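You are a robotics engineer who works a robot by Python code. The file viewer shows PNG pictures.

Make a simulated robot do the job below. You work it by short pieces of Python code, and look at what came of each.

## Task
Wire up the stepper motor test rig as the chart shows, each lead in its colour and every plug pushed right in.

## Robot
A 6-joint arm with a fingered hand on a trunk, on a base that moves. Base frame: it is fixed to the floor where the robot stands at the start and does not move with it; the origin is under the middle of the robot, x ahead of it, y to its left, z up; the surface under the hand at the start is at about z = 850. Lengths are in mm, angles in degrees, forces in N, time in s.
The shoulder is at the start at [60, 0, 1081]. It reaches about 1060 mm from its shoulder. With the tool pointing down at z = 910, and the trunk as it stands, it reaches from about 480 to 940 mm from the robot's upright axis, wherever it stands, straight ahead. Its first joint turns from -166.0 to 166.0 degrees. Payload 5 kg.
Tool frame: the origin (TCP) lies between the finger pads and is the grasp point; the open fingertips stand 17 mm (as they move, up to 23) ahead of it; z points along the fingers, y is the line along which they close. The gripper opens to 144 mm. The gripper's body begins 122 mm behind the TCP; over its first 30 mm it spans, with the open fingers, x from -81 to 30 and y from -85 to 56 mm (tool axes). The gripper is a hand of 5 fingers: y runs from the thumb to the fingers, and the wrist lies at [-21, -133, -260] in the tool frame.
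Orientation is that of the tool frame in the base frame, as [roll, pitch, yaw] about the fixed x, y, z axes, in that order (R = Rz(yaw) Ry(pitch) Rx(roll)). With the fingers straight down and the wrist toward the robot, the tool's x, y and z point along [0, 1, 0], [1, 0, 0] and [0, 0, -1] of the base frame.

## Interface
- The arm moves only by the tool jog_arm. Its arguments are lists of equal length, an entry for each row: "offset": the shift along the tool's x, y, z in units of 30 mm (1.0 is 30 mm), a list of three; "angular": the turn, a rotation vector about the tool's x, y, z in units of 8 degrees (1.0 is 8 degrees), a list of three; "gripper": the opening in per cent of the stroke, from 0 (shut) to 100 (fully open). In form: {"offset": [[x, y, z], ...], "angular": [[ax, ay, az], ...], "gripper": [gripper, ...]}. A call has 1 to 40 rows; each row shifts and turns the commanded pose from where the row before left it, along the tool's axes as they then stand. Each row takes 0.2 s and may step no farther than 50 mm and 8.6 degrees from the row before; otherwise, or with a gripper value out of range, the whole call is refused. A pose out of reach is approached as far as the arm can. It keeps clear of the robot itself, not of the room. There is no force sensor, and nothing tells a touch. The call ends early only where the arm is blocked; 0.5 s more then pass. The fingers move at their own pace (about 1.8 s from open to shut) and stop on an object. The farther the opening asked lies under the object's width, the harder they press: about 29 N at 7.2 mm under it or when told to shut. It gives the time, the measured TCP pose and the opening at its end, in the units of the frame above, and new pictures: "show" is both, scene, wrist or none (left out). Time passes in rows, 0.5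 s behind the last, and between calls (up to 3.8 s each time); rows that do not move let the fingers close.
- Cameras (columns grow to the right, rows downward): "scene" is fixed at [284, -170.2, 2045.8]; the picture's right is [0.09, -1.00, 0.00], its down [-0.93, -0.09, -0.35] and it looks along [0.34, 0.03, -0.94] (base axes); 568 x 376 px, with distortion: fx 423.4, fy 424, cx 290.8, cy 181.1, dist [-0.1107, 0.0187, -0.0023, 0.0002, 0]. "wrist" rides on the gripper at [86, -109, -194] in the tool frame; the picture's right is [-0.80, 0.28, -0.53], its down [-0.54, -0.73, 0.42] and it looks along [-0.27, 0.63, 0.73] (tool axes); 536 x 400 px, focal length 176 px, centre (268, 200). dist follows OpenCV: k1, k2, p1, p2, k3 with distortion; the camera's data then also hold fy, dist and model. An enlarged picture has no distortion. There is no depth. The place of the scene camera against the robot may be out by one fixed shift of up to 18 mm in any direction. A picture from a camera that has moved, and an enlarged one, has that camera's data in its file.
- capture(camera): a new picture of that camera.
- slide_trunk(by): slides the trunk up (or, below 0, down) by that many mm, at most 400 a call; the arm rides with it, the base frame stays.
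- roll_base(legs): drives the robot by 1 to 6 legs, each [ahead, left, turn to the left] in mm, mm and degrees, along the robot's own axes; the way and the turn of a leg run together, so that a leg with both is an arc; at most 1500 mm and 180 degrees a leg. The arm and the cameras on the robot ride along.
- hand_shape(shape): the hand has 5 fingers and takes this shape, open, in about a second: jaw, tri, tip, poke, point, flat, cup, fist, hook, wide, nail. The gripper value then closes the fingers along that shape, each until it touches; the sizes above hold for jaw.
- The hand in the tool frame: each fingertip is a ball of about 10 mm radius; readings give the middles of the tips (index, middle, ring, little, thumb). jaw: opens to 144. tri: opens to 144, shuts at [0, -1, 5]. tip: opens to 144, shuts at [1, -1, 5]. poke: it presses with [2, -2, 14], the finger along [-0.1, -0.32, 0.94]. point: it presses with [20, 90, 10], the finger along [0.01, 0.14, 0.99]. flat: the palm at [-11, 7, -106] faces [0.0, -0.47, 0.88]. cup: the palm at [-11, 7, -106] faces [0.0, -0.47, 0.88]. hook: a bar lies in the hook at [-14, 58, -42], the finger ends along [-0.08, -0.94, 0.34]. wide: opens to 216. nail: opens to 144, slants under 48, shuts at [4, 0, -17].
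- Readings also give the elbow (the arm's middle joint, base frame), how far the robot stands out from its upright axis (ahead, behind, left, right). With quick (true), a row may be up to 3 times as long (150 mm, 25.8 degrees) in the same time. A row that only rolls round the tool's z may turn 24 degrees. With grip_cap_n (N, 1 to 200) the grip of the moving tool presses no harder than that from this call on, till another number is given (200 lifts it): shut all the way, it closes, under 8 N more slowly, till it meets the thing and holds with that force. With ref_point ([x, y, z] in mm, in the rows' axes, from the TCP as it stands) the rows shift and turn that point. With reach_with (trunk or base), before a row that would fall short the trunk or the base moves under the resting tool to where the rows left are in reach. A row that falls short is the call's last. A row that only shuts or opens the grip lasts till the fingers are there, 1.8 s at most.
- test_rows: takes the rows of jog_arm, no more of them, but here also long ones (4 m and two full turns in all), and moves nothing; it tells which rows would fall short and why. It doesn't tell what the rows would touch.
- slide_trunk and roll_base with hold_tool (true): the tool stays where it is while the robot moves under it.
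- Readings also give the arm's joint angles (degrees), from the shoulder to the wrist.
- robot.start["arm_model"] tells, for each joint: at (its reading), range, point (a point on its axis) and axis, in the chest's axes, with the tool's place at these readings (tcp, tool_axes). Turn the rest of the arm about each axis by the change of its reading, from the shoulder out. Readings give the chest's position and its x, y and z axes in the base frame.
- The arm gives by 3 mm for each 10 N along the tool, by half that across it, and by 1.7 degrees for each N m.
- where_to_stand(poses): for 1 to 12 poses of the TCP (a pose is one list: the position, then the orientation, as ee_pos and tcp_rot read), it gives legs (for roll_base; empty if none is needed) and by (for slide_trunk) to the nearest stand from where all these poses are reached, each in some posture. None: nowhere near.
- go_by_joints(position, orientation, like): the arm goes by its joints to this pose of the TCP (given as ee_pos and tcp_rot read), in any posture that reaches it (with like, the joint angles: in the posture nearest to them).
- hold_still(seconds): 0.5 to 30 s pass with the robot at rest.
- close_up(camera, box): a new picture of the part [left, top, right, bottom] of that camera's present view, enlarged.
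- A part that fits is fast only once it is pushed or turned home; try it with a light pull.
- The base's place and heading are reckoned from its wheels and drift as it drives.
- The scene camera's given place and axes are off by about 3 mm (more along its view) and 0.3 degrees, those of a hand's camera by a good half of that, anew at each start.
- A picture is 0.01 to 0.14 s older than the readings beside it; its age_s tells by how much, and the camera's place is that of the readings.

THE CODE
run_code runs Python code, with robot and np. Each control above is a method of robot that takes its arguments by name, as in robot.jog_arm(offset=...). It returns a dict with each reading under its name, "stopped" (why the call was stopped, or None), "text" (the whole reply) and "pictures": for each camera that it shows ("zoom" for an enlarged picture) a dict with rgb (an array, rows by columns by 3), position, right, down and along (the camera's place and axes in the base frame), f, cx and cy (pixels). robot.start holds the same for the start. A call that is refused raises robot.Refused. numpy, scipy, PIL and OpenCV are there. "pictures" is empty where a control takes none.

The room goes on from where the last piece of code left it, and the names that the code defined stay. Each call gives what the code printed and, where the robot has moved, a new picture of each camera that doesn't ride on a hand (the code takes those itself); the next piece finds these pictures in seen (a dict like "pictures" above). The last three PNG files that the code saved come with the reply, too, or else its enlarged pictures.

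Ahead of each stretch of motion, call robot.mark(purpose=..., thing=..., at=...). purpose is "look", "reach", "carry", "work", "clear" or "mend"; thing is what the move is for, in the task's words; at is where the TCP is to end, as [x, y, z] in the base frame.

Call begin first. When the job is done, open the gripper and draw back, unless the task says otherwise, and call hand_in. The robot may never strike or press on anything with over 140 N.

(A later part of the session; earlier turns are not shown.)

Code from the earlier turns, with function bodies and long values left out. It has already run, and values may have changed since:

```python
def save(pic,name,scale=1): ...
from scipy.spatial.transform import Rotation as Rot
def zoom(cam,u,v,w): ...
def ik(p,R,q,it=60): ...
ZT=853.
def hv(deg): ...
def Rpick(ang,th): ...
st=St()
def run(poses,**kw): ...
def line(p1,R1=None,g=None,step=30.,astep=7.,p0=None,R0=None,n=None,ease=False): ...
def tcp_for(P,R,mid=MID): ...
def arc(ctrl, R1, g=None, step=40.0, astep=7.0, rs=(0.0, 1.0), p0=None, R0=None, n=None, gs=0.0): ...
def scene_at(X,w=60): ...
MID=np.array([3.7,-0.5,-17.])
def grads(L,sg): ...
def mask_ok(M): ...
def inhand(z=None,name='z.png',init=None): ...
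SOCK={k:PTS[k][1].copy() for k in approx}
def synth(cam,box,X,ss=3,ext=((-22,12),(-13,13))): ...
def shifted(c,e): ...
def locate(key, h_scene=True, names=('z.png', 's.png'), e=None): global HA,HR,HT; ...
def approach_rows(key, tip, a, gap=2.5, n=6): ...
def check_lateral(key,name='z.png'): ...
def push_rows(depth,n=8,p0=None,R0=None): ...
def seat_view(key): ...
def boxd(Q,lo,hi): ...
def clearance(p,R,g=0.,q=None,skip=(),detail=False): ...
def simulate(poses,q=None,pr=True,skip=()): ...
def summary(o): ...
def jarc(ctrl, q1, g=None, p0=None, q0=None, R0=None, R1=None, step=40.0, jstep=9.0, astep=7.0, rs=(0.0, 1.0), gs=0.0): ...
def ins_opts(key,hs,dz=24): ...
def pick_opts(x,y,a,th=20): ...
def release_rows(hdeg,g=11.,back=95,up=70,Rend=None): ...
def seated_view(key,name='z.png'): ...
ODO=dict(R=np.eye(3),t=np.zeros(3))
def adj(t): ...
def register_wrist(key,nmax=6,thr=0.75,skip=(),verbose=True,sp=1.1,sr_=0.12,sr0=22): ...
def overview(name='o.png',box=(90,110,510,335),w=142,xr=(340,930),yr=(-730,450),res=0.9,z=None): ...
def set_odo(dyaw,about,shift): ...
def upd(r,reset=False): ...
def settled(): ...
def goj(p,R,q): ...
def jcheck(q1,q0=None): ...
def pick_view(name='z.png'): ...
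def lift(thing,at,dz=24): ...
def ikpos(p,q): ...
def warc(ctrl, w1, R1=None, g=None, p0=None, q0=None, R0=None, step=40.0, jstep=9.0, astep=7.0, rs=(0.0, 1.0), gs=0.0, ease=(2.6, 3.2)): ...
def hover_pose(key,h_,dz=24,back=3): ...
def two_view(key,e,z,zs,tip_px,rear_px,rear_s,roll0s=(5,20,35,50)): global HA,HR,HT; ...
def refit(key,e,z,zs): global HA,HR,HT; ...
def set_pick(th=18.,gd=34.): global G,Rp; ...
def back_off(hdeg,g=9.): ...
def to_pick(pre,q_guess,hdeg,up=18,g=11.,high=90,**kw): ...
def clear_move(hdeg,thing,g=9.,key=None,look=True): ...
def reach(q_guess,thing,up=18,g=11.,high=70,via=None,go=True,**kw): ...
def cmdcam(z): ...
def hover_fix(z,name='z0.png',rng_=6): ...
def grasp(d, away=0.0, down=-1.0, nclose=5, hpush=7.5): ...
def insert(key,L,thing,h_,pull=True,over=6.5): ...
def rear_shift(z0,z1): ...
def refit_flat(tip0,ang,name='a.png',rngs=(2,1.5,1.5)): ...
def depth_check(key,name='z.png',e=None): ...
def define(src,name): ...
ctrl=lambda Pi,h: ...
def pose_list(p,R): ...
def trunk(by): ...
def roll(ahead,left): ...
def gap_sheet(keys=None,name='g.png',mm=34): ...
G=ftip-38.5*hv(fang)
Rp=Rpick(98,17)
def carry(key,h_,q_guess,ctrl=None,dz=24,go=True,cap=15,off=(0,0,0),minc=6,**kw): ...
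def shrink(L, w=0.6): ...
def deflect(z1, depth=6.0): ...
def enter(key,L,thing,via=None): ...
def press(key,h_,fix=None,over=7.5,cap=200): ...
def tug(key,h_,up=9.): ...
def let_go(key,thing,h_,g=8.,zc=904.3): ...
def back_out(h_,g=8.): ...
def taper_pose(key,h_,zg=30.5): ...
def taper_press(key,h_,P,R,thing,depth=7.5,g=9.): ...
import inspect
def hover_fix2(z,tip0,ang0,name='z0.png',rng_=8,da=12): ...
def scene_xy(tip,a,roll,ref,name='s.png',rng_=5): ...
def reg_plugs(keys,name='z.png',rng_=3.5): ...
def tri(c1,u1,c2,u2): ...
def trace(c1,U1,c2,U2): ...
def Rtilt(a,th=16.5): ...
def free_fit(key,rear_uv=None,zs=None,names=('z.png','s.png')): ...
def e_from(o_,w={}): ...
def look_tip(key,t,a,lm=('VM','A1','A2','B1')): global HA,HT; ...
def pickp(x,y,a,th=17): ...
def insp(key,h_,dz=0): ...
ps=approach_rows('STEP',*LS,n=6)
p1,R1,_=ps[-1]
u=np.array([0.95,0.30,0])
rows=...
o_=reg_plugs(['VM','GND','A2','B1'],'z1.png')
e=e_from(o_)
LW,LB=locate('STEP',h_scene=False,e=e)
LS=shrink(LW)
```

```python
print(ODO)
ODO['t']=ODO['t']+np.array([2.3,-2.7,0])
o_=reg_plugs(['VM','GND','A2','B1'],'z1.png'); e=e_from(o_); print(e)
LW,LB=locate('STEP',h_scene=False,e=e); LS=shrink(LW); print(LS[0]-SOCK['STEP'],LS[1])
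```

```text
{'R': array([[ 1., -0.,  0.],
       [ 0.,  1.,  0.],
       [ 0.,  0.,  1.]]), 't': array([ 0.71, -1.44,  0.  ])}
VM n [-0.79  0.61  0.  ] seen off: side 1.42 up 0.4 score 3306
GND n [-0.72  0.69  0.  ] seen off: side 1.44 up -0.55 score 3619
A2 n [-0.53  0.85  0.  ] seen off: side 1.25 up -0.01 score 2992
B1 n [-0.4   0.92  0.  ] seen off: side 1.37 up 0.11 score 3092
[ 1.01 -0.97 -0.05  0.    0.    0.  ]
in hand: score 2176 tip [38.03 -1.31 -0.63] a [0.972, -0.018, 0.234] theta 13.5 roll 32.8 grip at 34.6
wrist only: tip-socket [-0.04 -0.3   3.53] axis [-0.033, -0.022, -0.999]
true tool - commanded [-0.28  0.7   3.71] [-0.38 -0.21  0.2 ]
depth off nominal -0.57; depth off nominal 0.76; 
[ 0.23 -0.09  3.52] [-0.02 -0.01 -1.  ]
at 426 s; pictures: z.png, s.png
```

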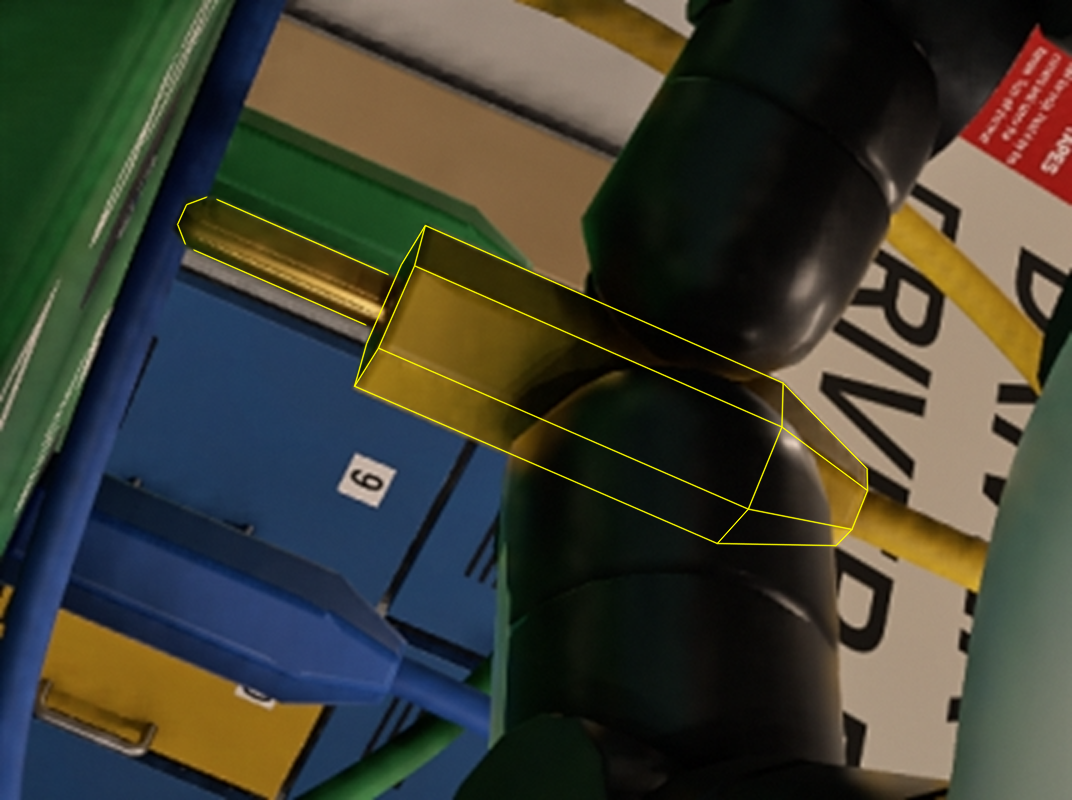

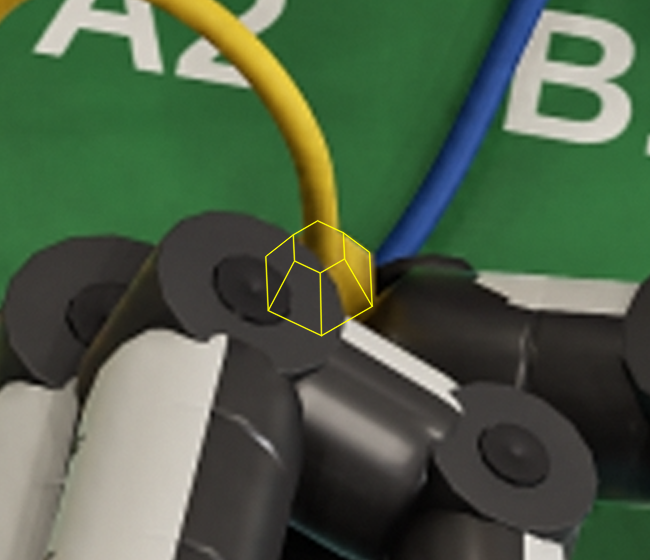

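```python
src=inspect.getsource(enter).replace('def enter(key,L,thing,via=None):','def enter(key,L,thing,via=None,short=False):').replace("    if via is not None:","    if short: ps=[(p1,R1,0.)]\n    if via is not None:")
import linecache
def redefine(src,name):
    fn=f'<def {name}>'; linecache.cache[fn]=(len(src),None,src.splitlines(True),fn); exec(compile(src,fn,'exec'),globals())
redefine(src,'enter')
ok=enter('STEP',LS,'yellow plug',short=True); print(ok)
if ok: press('STEP',10)
```

```text
t 427.9 stop None pos [ 780.62 -133.9   928.4 ] err [-0.42  0.69  1.01] rot err [-0.15 -0.09  0.1 ] w 1.6 tips [4.9, 10.3, -15.8] [1.3, -11.8, -18.1] q [  9.5  41.3 101.2 -50.5 -71.4 -24.3] chest 1080.6
settled [ 780.93 -130.64  930.14] err [-0.11  3.94  2.75] rot err [-0.16 -0.09  0.25]
hand lag -1.9 plug shift 0.75 -> pin in by 7.6 | give tip,rear,axial [ 0.96 -0.36  0.8 ] fix [ 0.59 -0.75  0.  ]
True
t 429.4 stop None pos [ 780.42 -133.8   918.2 ] err [-0.28  1.71  7.81] rot err [ 0.14 -0.25  0.06] w 0.2 tips [6.1, 11.3, -15.1] [1.4, -12.4, -17.7] q [  9.6  42.8 100.8 -49.5 -72.4 -25.2] chest 1080.5
camera height corrected by 1.3
camera [ 597.04 -275.15  887.51] px/mm at plug 14.3
at 429 s; pictures: scene, z1.png, z2.png
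```

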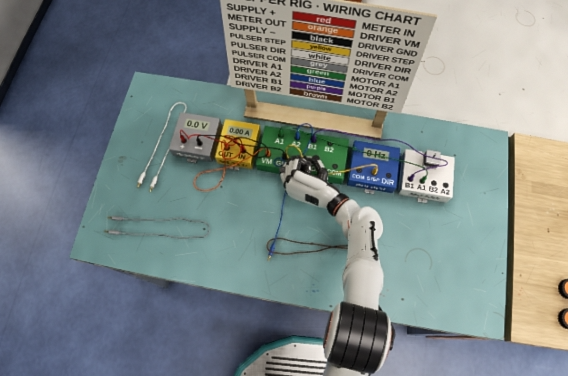

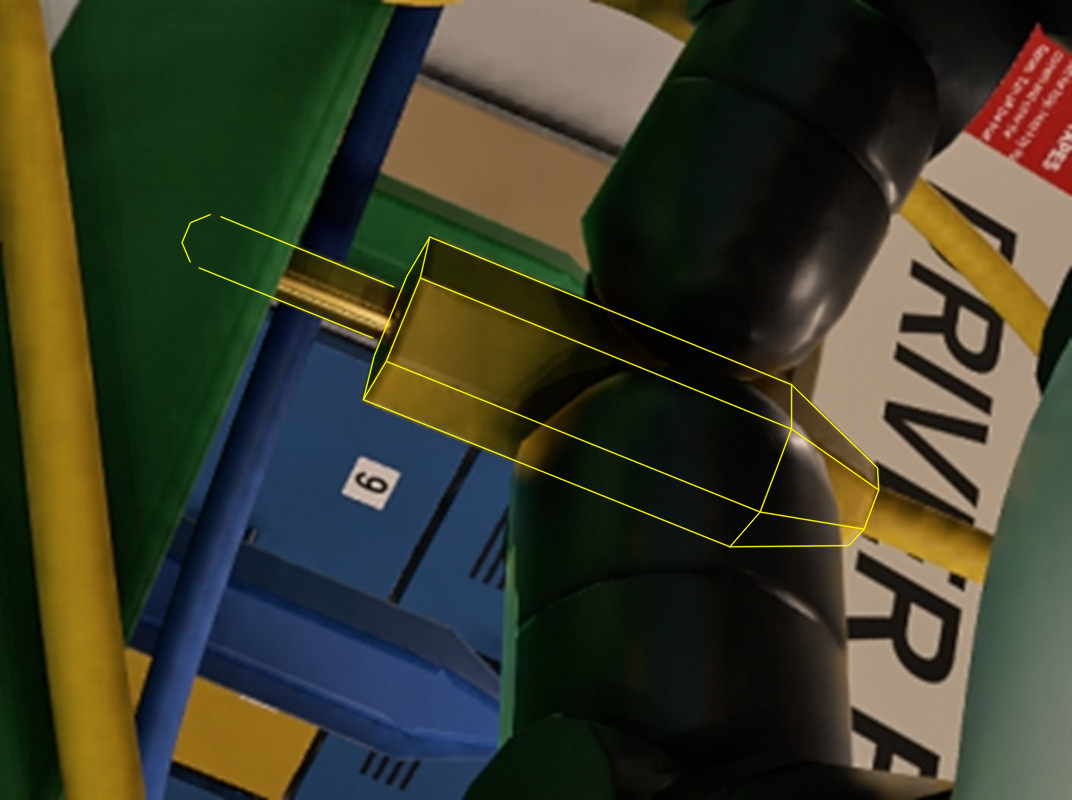

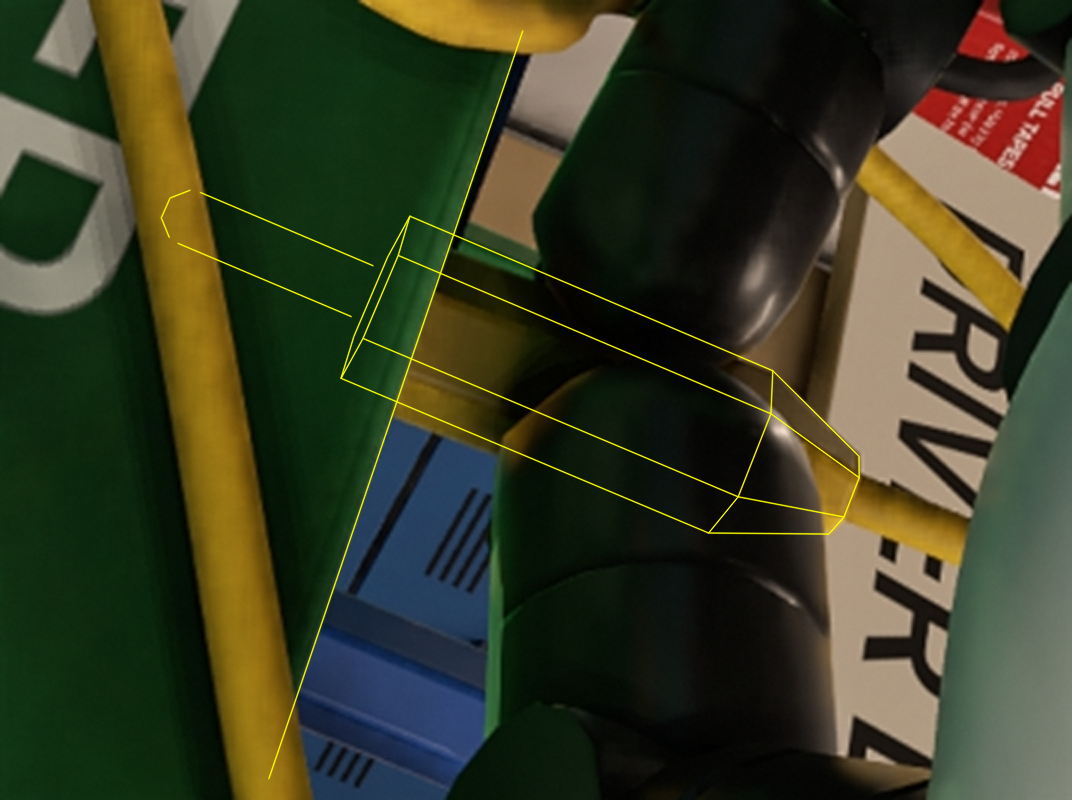

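```python
tug('STEP',10,up=10); let_go('STEP','yellow plug',10); save(zoom('wrist',245,235,200),'w.png',2)
```

```text
t 430.7 stop None pos [ 780.02 -132.9   922.  ] err [-1.07  2.54  1.61] rot err [-0.34  0.09  0.02] w 0.2 tips [5.0, 11.6, -15.8] [4.0, -12.3, -15.7] q [  9.6  42.  101.2 -50.1 -71.8 -24.9] chest 1080.4
camera height corrected by 2.0
camera [ 596.64 -274.95  891.78] px/mm at plug 14.3
t 432.3 stop None pos [ 781.83 -136.29  936.4 ] err [ 0.74 -0.86  2.55] rot err [-0.34  0.09  0.02] w 12.2 tips [3.7, 15.5, -16.4] [2.7, -18.5, -18.2] q [  9.7  40.6 101.1 -51.2 -71.3 -23.4] chest 1080.5
camera z 905.0347627809913
at 432 s; pictures: scene, z.png, g.png, w.png
```

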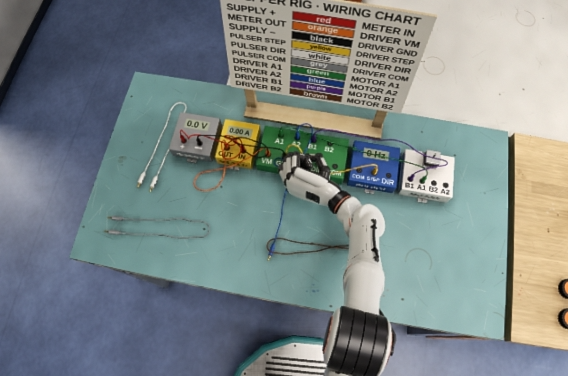

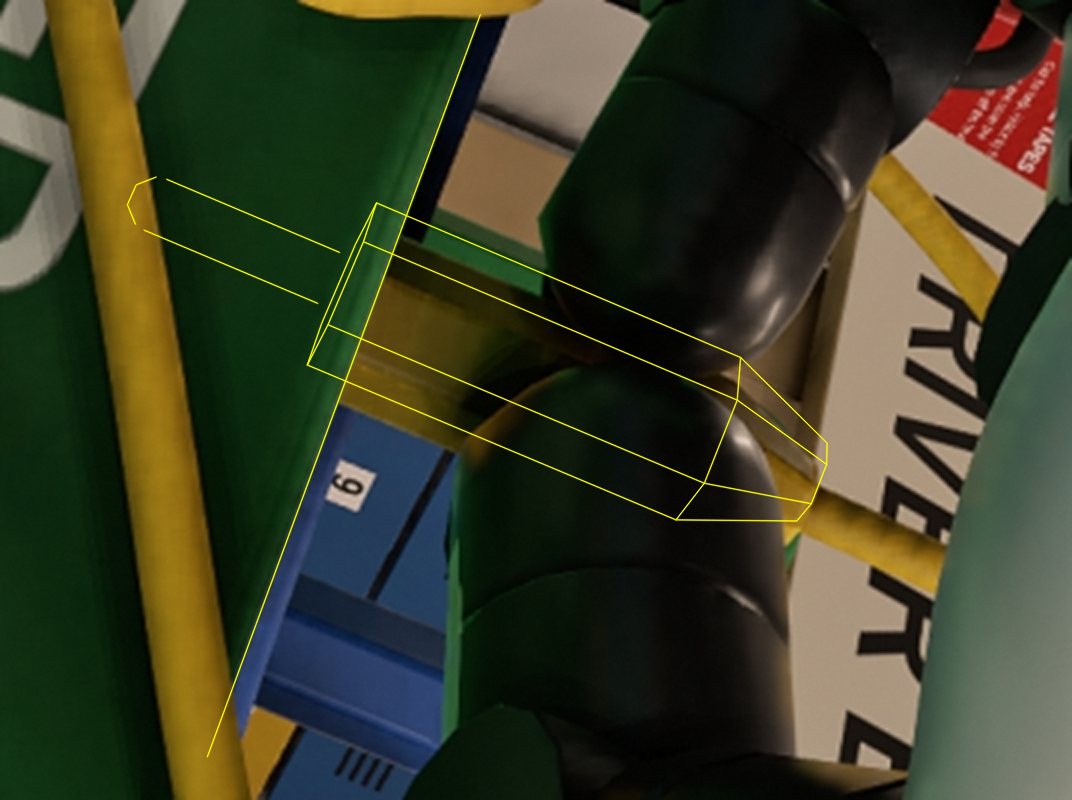

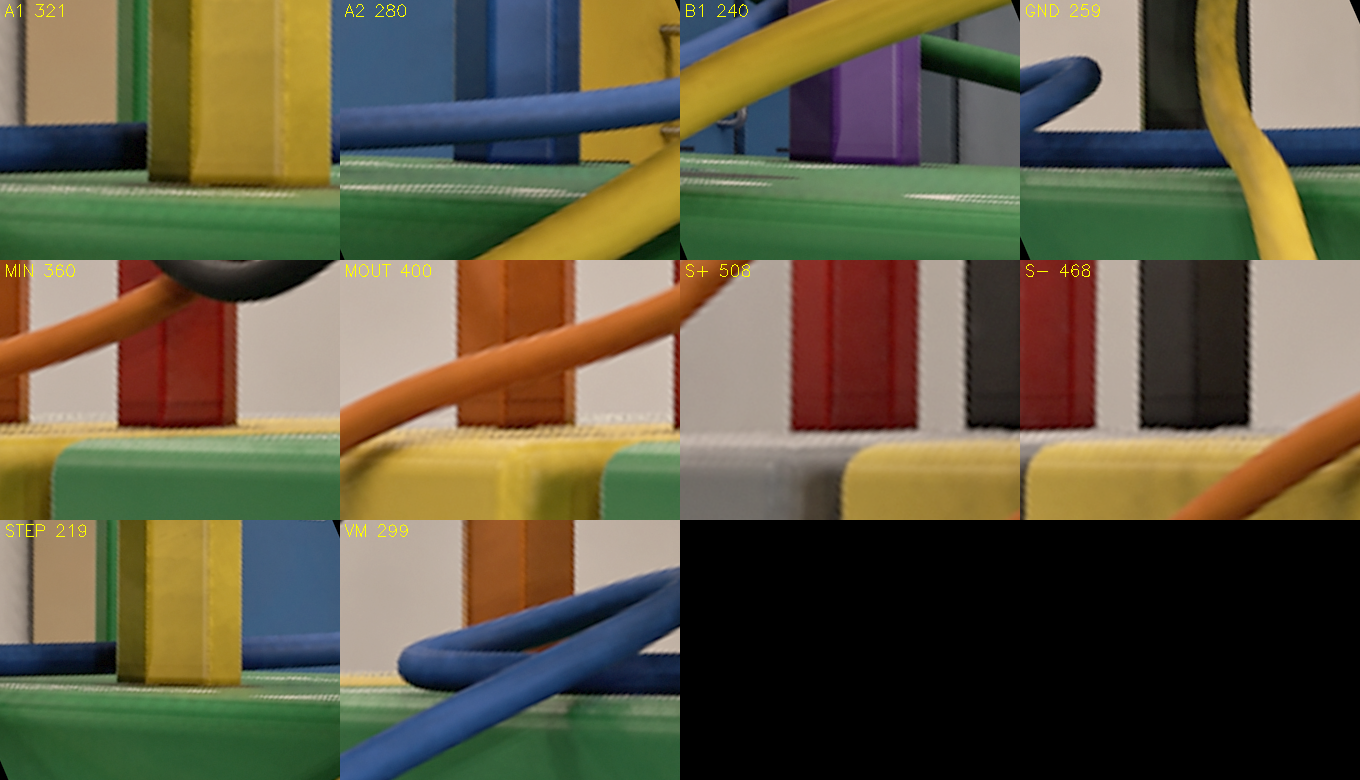

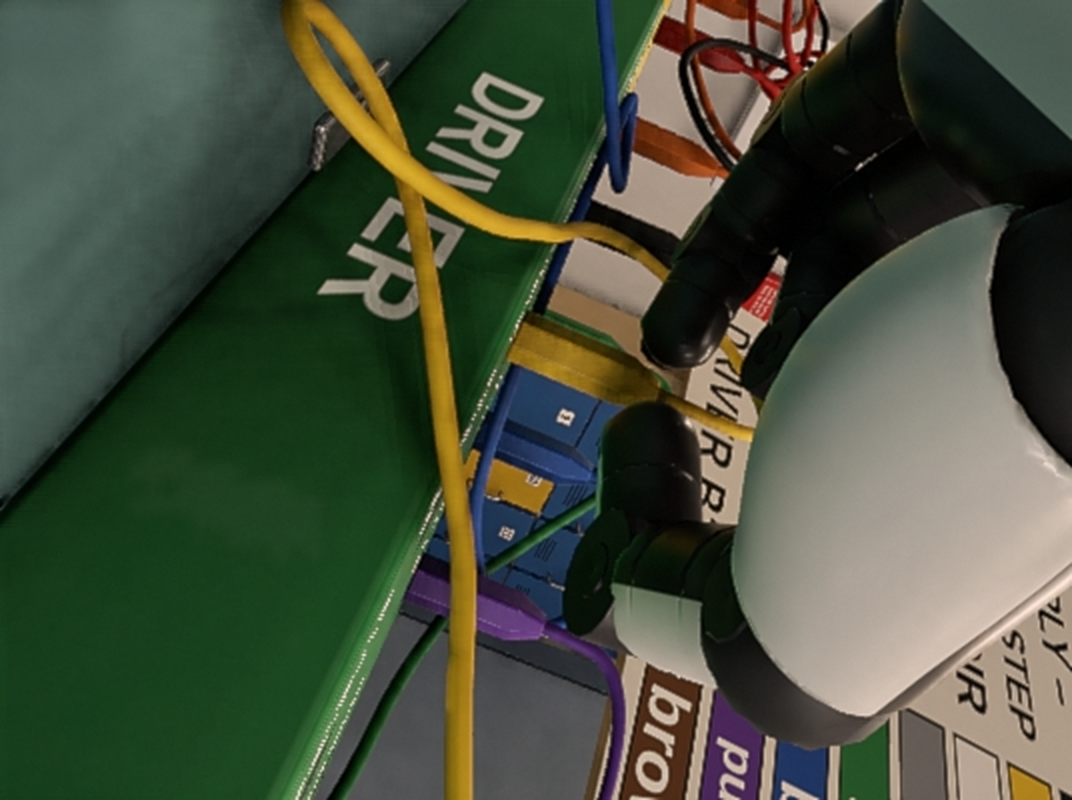

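```python
ftip=np.array([552.,-370.5,ZT+5.3]); fang=-84.; set_pick(th=17,gd=36)
def leave_reach(h_,q_guess,thing,key,up=18,g=11.,high=70,shift=(0,0,0),via=None,go=True,minc=8):
    Ph=tcp_for(G+[0,0,up],Rp,MID)+np.array(shift,float); q1,ok=ik(Ph-st.ch,Rp,q_guess)
    h=hv(h_); p0=st.cp.copy(); ps0=[(p0-h*a+[0,0,b],st.cR,8.) for a,b in ((6,0.5),(19,3),(37,11))]
    ps=ps0+warc([p0-h*105+[0,0,70] if via is None else via,Ph+[0,0,high+40],Ph],q1,R1=Rp,g=g,p0=ps0[-1][0],rs=(0.05,0.9),ease=(1.3,3.2))
    o=simulate(ps,pr=False,skip=(key,)); print(summary(o)); st.ps=ps
    if go and ok and all(x[1] for x in o) and min(x[4][0] for x in o)>minc and min(x[3] for x in o)>12:
        robot.mark(purpose='reach',thing=thing,at=tcp_for(G,Rp,MID).tolist()); run(ps); return True
    print('NOT RUN',[np.round(p[0]).tolist() for p in ps]); return False
if leave_reach(10,[1,47,78,-157,-113,46],'brown plug','STEP',up=24):
    save(zoom('wrist',262,232,140),'w.png',2); ts=overview('o.png',box=(200,110,470,320),xr=(400,920),yr=(-620,60),res=0.6)
```

```text
{'ok': True, 'n': 25, 'maxstep': np.float64(8.3), 'travel': 122, 'sv': 63, 'clr': [(19, 'GND'), (33, 'boxes'), (69, 'boxes'), (89, 'boxes'), (100, 'boxes'), (108, 'boxes'), (109, 'bench'), (106, 'bench'), (101, 'bench'), (92, 'bench'), (79, 'bench'), (56, 'bench'), (24, 'bench')], 'q': array([   0.,   45.,   78., -159., -115.,   42.])}
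t 437.7 stop None pos [ 548.25 -335.23  869.  ] err [0.36 0.95 0.18] rot err [-0.42  0.15  0.12] w 14.9 tips [3.5, 17.7, -15.9] [2.9, -18.9, -18.4] q [   0.5   45.3   77.5 -159.3 -115.3   42.6] chest 1080.5
at 438 s; pictures: scene, w.png, o.png
```

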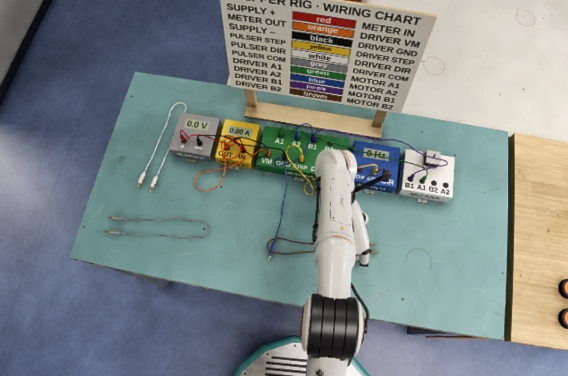

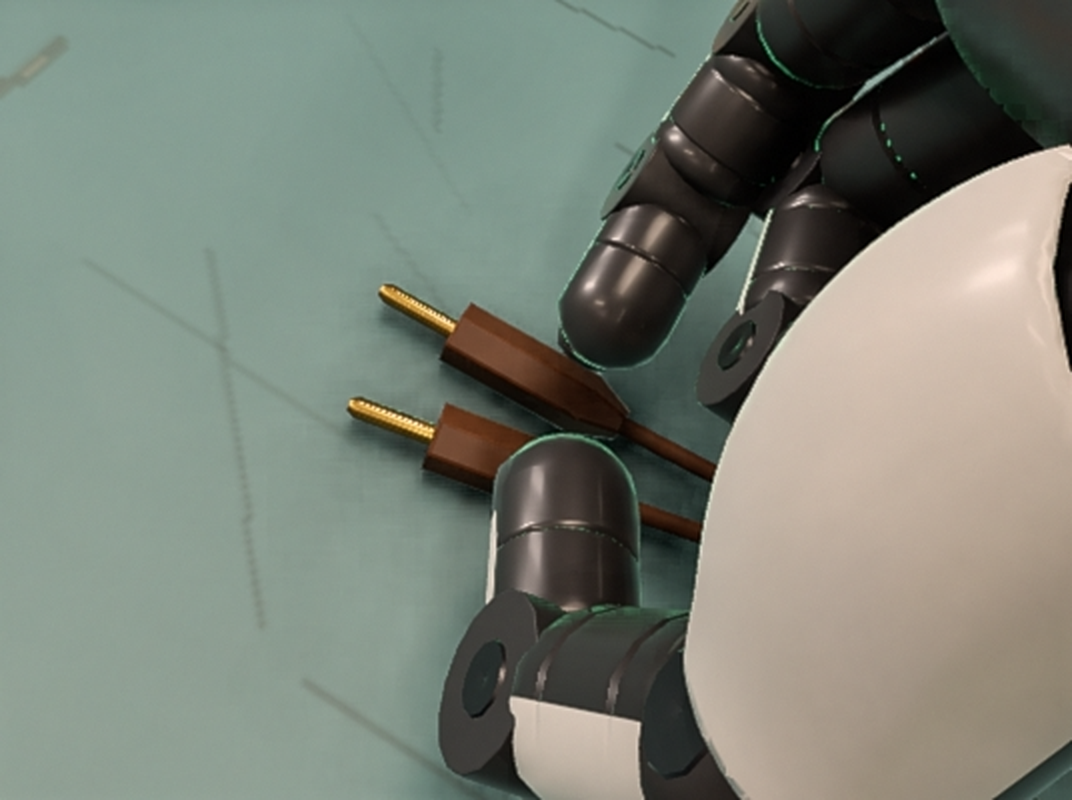

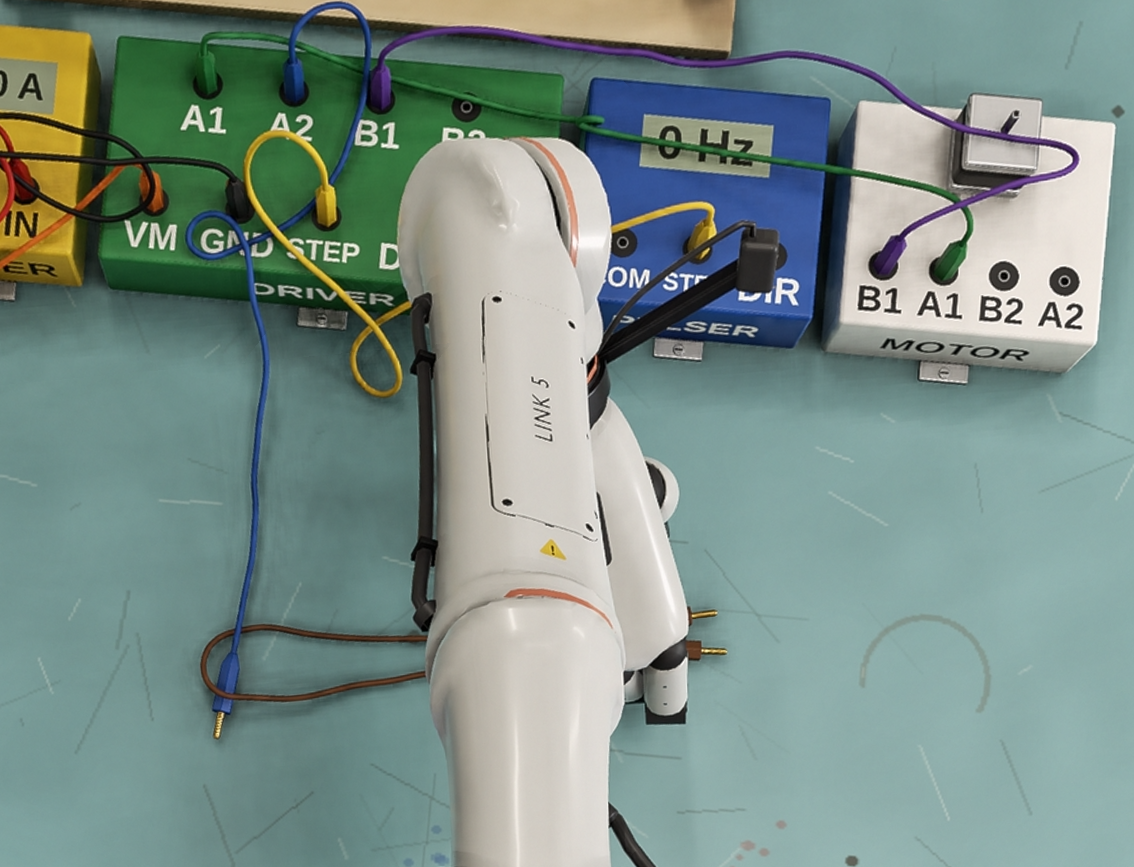

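```python
z=zoom('wrist',258,236,90)
tA,aA=hover_fix2(z,ftip,fang,'z0.png',rng_=5,da=8); tB,aB=hover_fix2(z,np.array([529.5,-375.5,ZT+5.3]),-91.,'z1.png',rng_=5,da=8)
print(tA,aA,tB,aB)
for s_ in (16,30,36,43): print(s_,np.cross(hv(aA),(tB-hv(aB)*(s_+5)-tA))[2])
```

```text
[1.04 1.72 2.58] [ 553.82 -371.35  856.46]
[ 2.07  0.87 -1.29] [ 530.33 -377.58  856.46]
[ 553.82 -371.35  856.46] -81.42445034616867 [ 530.33 -377.58  856.46] -92.29351035615683
16 -20.19753705090148
30 -17.557624907099637
36 -16.426233988327446
43 -15.10627791642658
at 438 s; pictures: z0.png, z1.png
```

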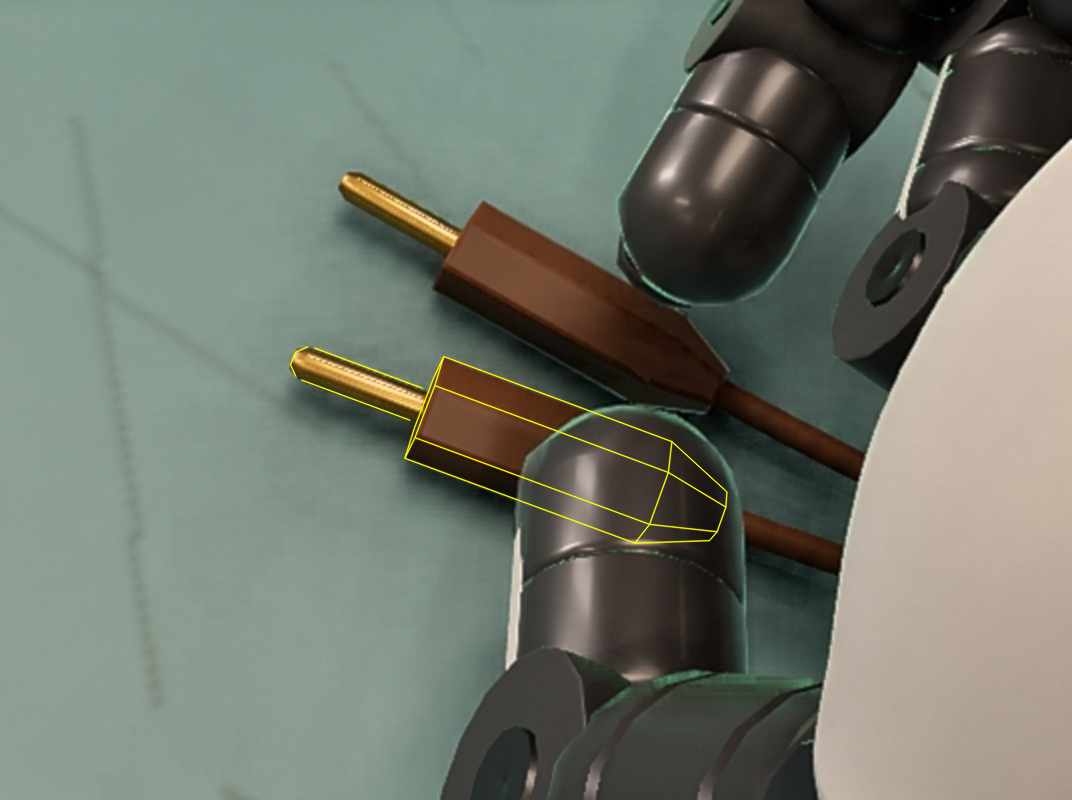

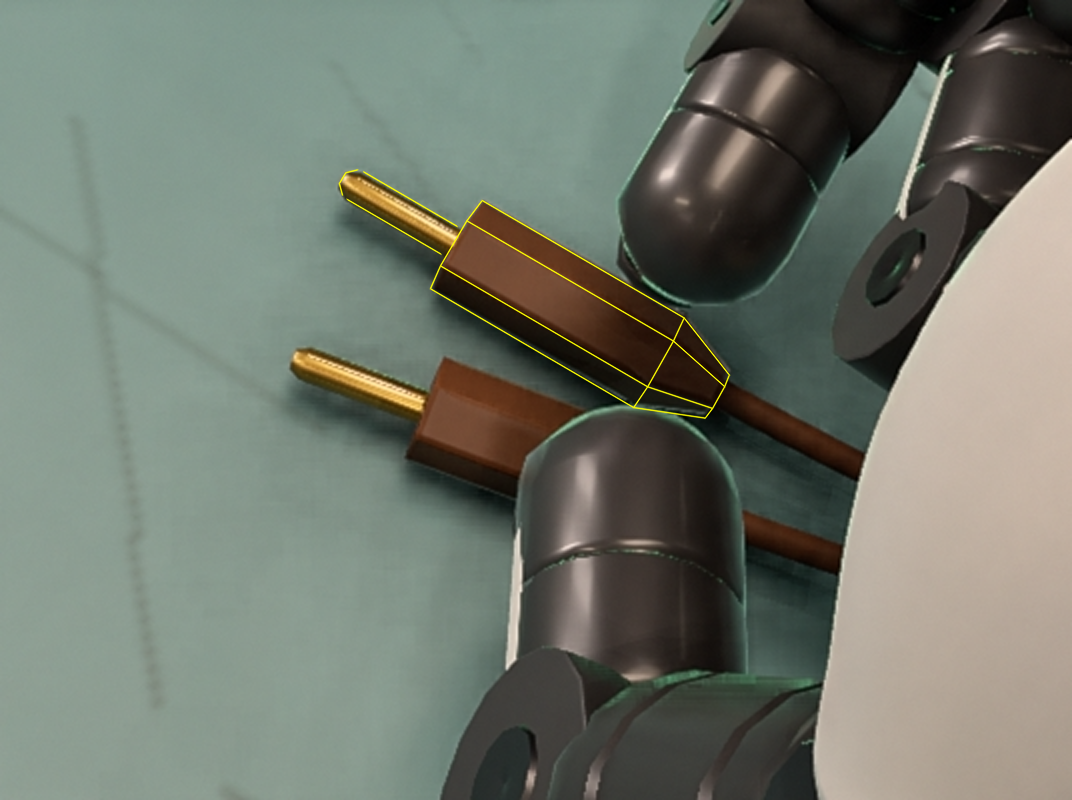

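```python
ftip,fang=tA.copy(),-84.; set_pick(th=17,gd=38); G=tA-38*hv(aA); G[2]=ZT+11
yv=Rp[:,1]; Rr=Rot.from_rotvec(hv(fang)*np.radians(-6)).as_matrix()@Rp; print('y axis z comp',Rr[2,1])
if Rr[2,1]<0: Rr=Rot.from_rotvec(hv(fang)*np.radians(6)).as_matrix()@Rp
NAIL=np.array([7.5,7.5,-4.0]); P=tcp_for(G,Rp,MID); N0=P+Rp@NAIL
mid=lambda t:Rot.from_rotvec(Rot.from_matrix(Rp@Rr.T).as_rotvec()*t).as_matrix()@Rr
rows=[(N0+[0,0,z_]-yv*y_-mid(t)@NAIL,mid(t),11.) for z_,y_,t in ((20,0,.6),(14,-0.5,.15),(9.5,-0.5,0),(7.3,0,0),(7,3,0),(6.5,10,0),(6,19,0.2),(5,27,0.6),(4,29,1),(2,26,1))]
o=simulate(rows,pr=False); print(summary(o),[round(x[4][0],1) for x in o])
if all(x[1] for x in o):
    run(rows); z=zoom('wrist',262,232,100); save(z,'w.png',2)
    t2,a2=hover_fix2(z,tA-yv*26,aA+4,'z0.png',rng_=8,da=14); print(t2,a2)
```

```text
y axis z comp 0.10452846326765347
{'ok': True, 'n': 10, 'maxstep': np.float64(4.5), 'travel': 22, 'sv': 52, 'clr': [(19, 'bench'), (7, 'bench'), (4, 'bench'), (4, 'bench'), (4, 'bench')], 'q': array([   0.,   51.,   70., -158., -117.,   43.])} [np.float64(19.3), np.float64(11.9), np.float64(6.6), np.float64(4.4), np.float64(4.1), np.float64(3.6), np.float64(4.1), np.float64(4.3), np.float64(4.0), np.float64(2.0)]
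t 439.9 stop None pos [ 574.75 -334.44  849.  ] err [ 1.08 -1.91  2.18] rot err [-0.31  0.06  0.25] w 15.0 tips [3.5, 17.7, -15.9] [2.9, -18.9, -18.4] q [   0.4   51.2   70.  -158.3 -117.2   43.3] chest 1080.5
[-6.09  8.81 13.21] [ 586.95 -360.77  856.46]
[ 586.95 -360.77  856.46] -64.21546723610041
at 440 s; pictures: scene, w.png, z0.png
```

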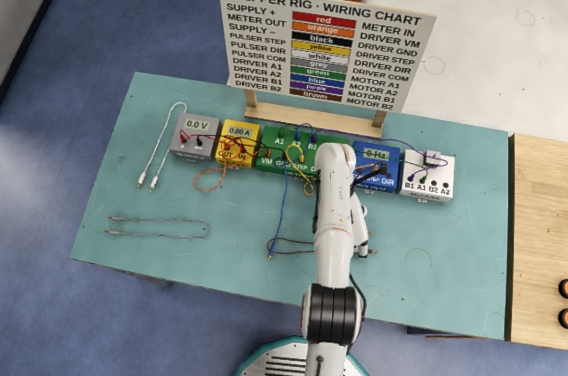

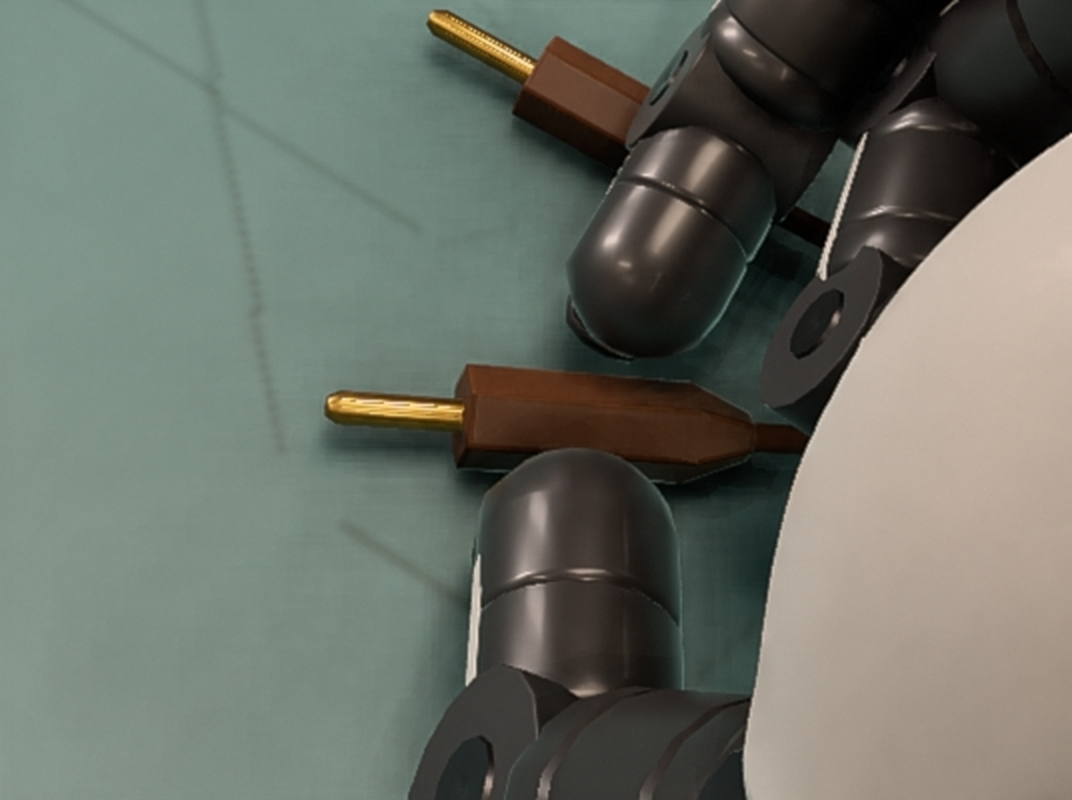

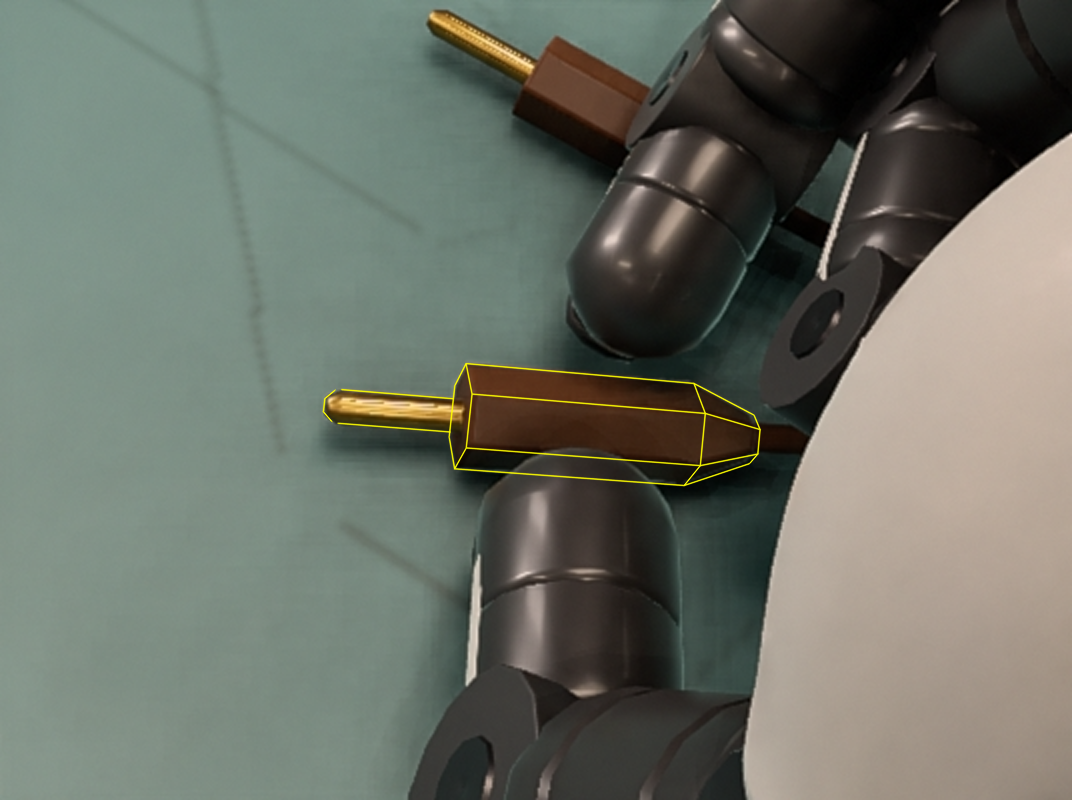

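```python
ftip=t2.copy(); G=t2-36.5*hv(a2); G[2]=ZT+11
for a_ in (-80,-76,-72,-68,-64):
    R_=Rpick(a_,17); q,ok=ik(tcp_for(G,R_,MID)-st.ch,R_,st.q); print(a_,np.round(q,1),ok)
```

```text
-80 [  -0.9   49.8   73.5 -161.7 -113.4   39.2] True
-76 [  -1.6   48.5   75.8 -165.1 -110.6   35.6] True
-72 [  -2.3   47.1   78.2 -168.4 -107.8   32. ] True
-68 [  -2.9   45.8   80.7 -171.7 -104.9   28.5] True
-64 [  -3.5   44.4   83.2 -175.  -101.9   25.2] True
at 440 s; pictures: none, as the robot has not moved
```

```python
fang=-78.5; Rp=Rpick(fang,17); P=tcp_for(G,Rp,MID)+[0,0,-0.7]; print(P-st.cp)
run(line(P,Rp,n=3,ease=True)+[(P,Rp,0.)]*5,grip_cap_n=5); save(zoom('wrist',262,232,100),'z1.png',2)
HT,HA,HR=inhand(None,'z0.png')
if abs(HA[1])<0.08: lift('brown plug',SOCK['mB2']+[0,0,55]); HT,HA,HR=inhand()
```

```text
[-2.79  3.13 -2.7 ]
t 442.4 stop None pos [ 572.84 -330.85  849.2 ] err [ 1.97 -1.45  5.08] rot err [-0.29  0.43  0.43] w 4.8 tips [4.6, 12.3, -15.9] [3.2, -15.2, -18.2] q [  -0.9   49.3   73.7 -162.8 -113.6   38.3] chest 1080.5
in hand: score 1968 tip [35.72 -4.94  3.33] a [0.938, -0.098, 0.333] theta 19.5 roll 0.5 grip at 33.7
at 442 s; pictures: scene, z1.png, z0.png
```

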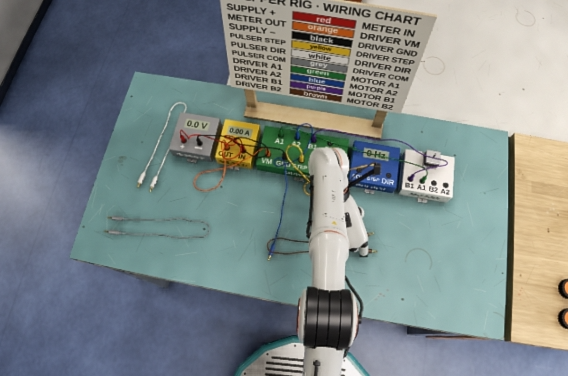

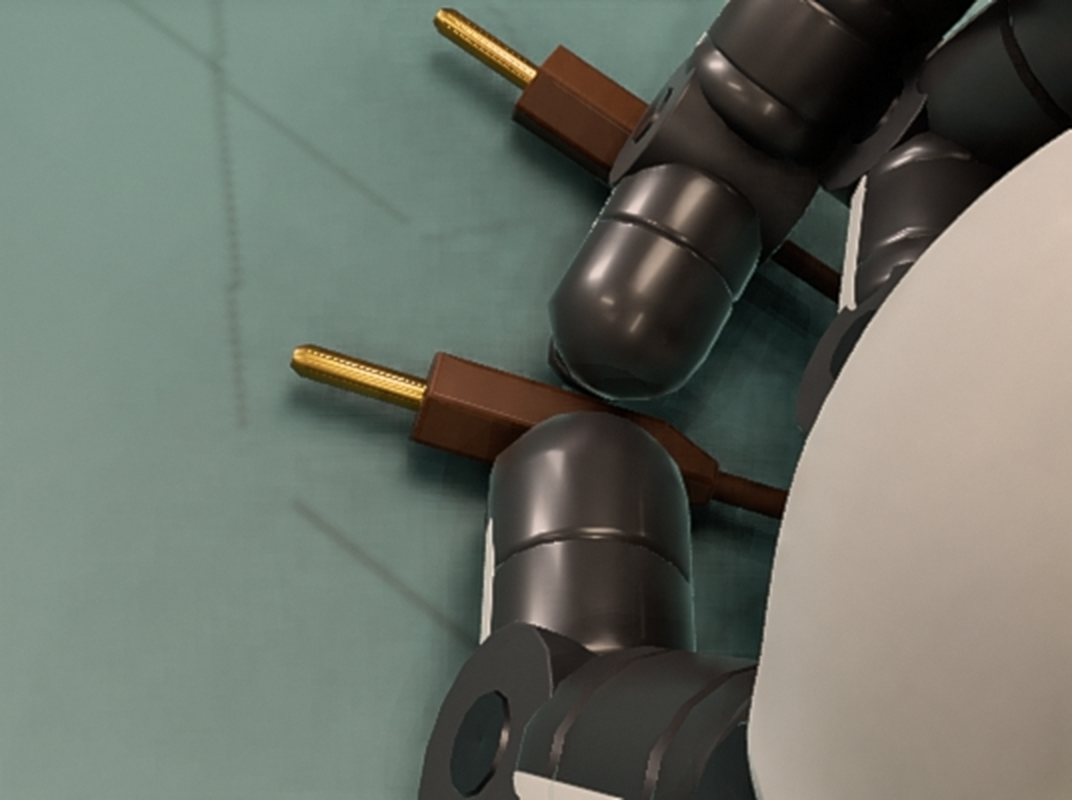

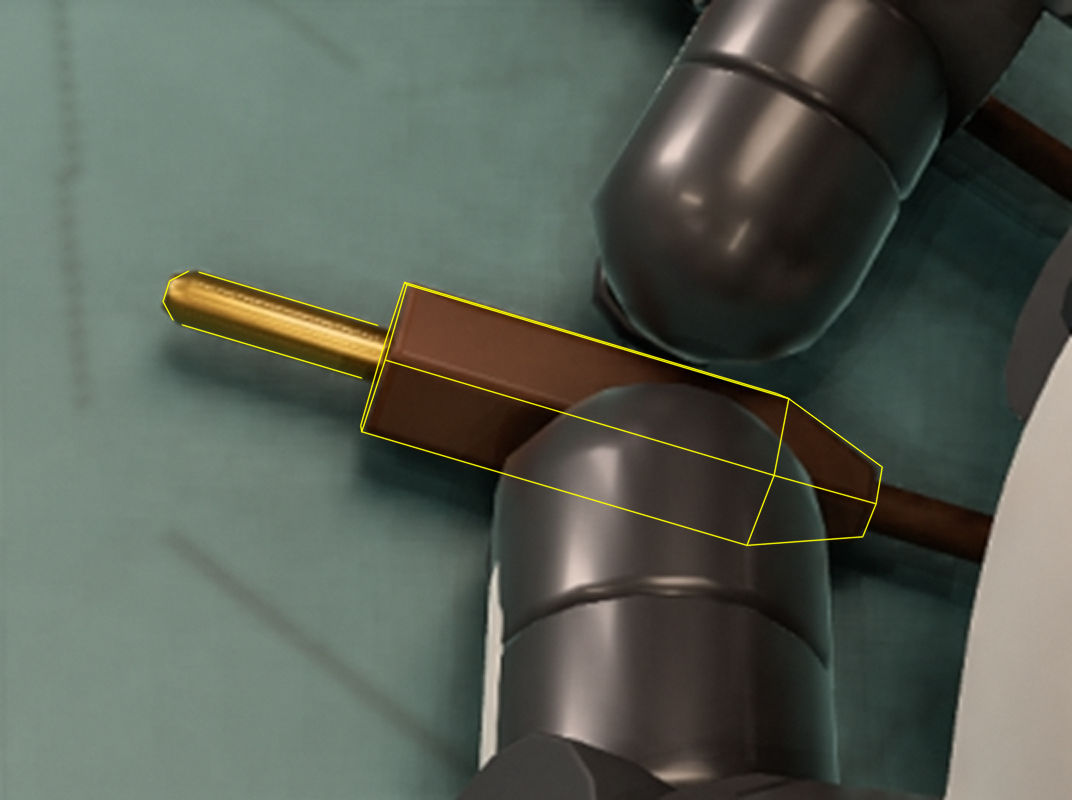

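```python
robot.mark(purpose='mend',thing='brown plug',at=(st.cp-Rp[:,1]*20).tolist())
G=G-Rp[:,1]*20; fang=-86.; Rp=Rpick(fang,17); P=tcp_for(G,Rp,MID)
run(line(P+[0,0,2.5],Rp,n=4,ease=True)+[(P+[0,0,2],Rp,10.),(P+[0,0,0.5],Rp,10.),(P+[0,0,-0.7],Rp,10.)],grip_cap_n=5)
z=zoom('wrist',262,232,100); t2,a2=hover_fix2(z,G+36.5*hv(fang)-[0,0,5.7],fang+4,'z0.png',rng_=6,da=12); print(Rp.T@(t2-36.5*hv(a2)+[0,0,5.7]-G),a2)
```

```text
t 444.9 stop None pos [ 591.73 -327.59  846.2 ] err [ 1.45 -2.21  2.08] rot err [-0.48 -0.32  0.27] w 14.6 tips [4.4, 19.2, -15.3] [2.3, -18.1, -18.5] q [   0.2   54.7   64.  -154.8 -121.2   46.8] chest 1080.5
[-0.28  6.19  5.85] [ 599.32 -359.19  856.46]
[-0.17  0.08 -0.05] -76.15363507175576
at 445 s; pictures: scene, z0.png
```

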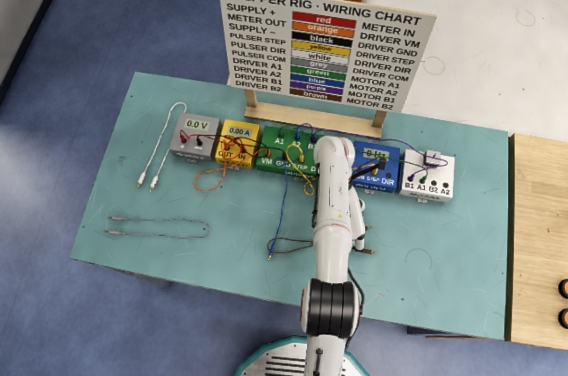

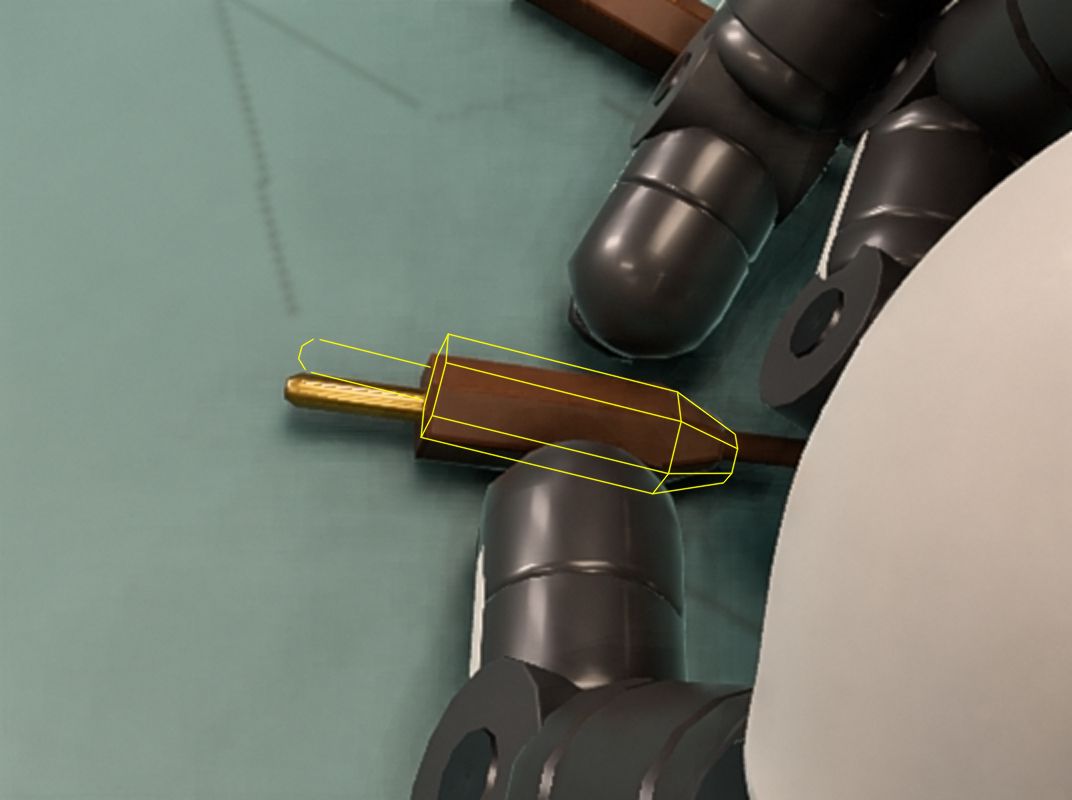

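```python
t2,a2=hover_fix2(z,t2+hv(-68)*2+[4.5,1,0],-68,'z0.png',rng_=3,da=4); G=t2-36*hv(a2); G[2]=ZT+11
for fang in np.arange(a2,-90,-1.):
    Rp=Rpick(fang,17); P=tcp_for(G,Rp,MID)+[0,0,-0.7]; q,ok=ik(P-st.ch,Rp,st.q)
    if q[3]>-163.2: break
print(a2,fang,q,P-st.cp)
run([(p,R,10.) for p,R,g in line(P,Rp,n=3,ease=True)]+[(P,Rp,0.)]*5,grip_cap_n=5); save(zoom('wrist',262,232,100),'z1.png',2)
lift('brown plug',SOCK['mB2']+[0,0,55]); HT,HA,HR=inhand()
```

```text
[-1.43 -0.02 -1.51] [ 604.01 -358.72  856.46]
-69.50600025670768 -76.50600025670768 [  -1.74   52.03   69.49 -162.64 -114.65   37.18] [ 0.98 -1.13  0.  ]
t 447.6 stop None pos [ 592.43 -326.49  846.6 ] err [1.17 0.02 2.48] rot err [-0.29 -0.07  0.09] w 2.9 tips [5.2, 11.4, -15.5] [2.8, -13.9, -18.3] q [  -1.3   51.8   69.4 -162.7 -114.9   37.4] chest 1080.5
t 449.2 stop None pos [ 591.73 -327.59  870.2 ] err [ 0.47 -1.08  2.08] rot err [-0.29 -0.07  0.09] w 2.7 tips [5.5, 11.3, -15.6] [2.8, -13.9, -18.3] q [  -1.4   49.7   69.4 -161.2 -117.7   38.3] chest 1080.5
in hand: score 2376 tip [35.94 -0.9   1.47] a [0.957, -0.017, 0.291] theta 16.9 roll 31.4 grip at 33.1
at 449 s; pictures: scene, z0.png, z1.png, z.png
```

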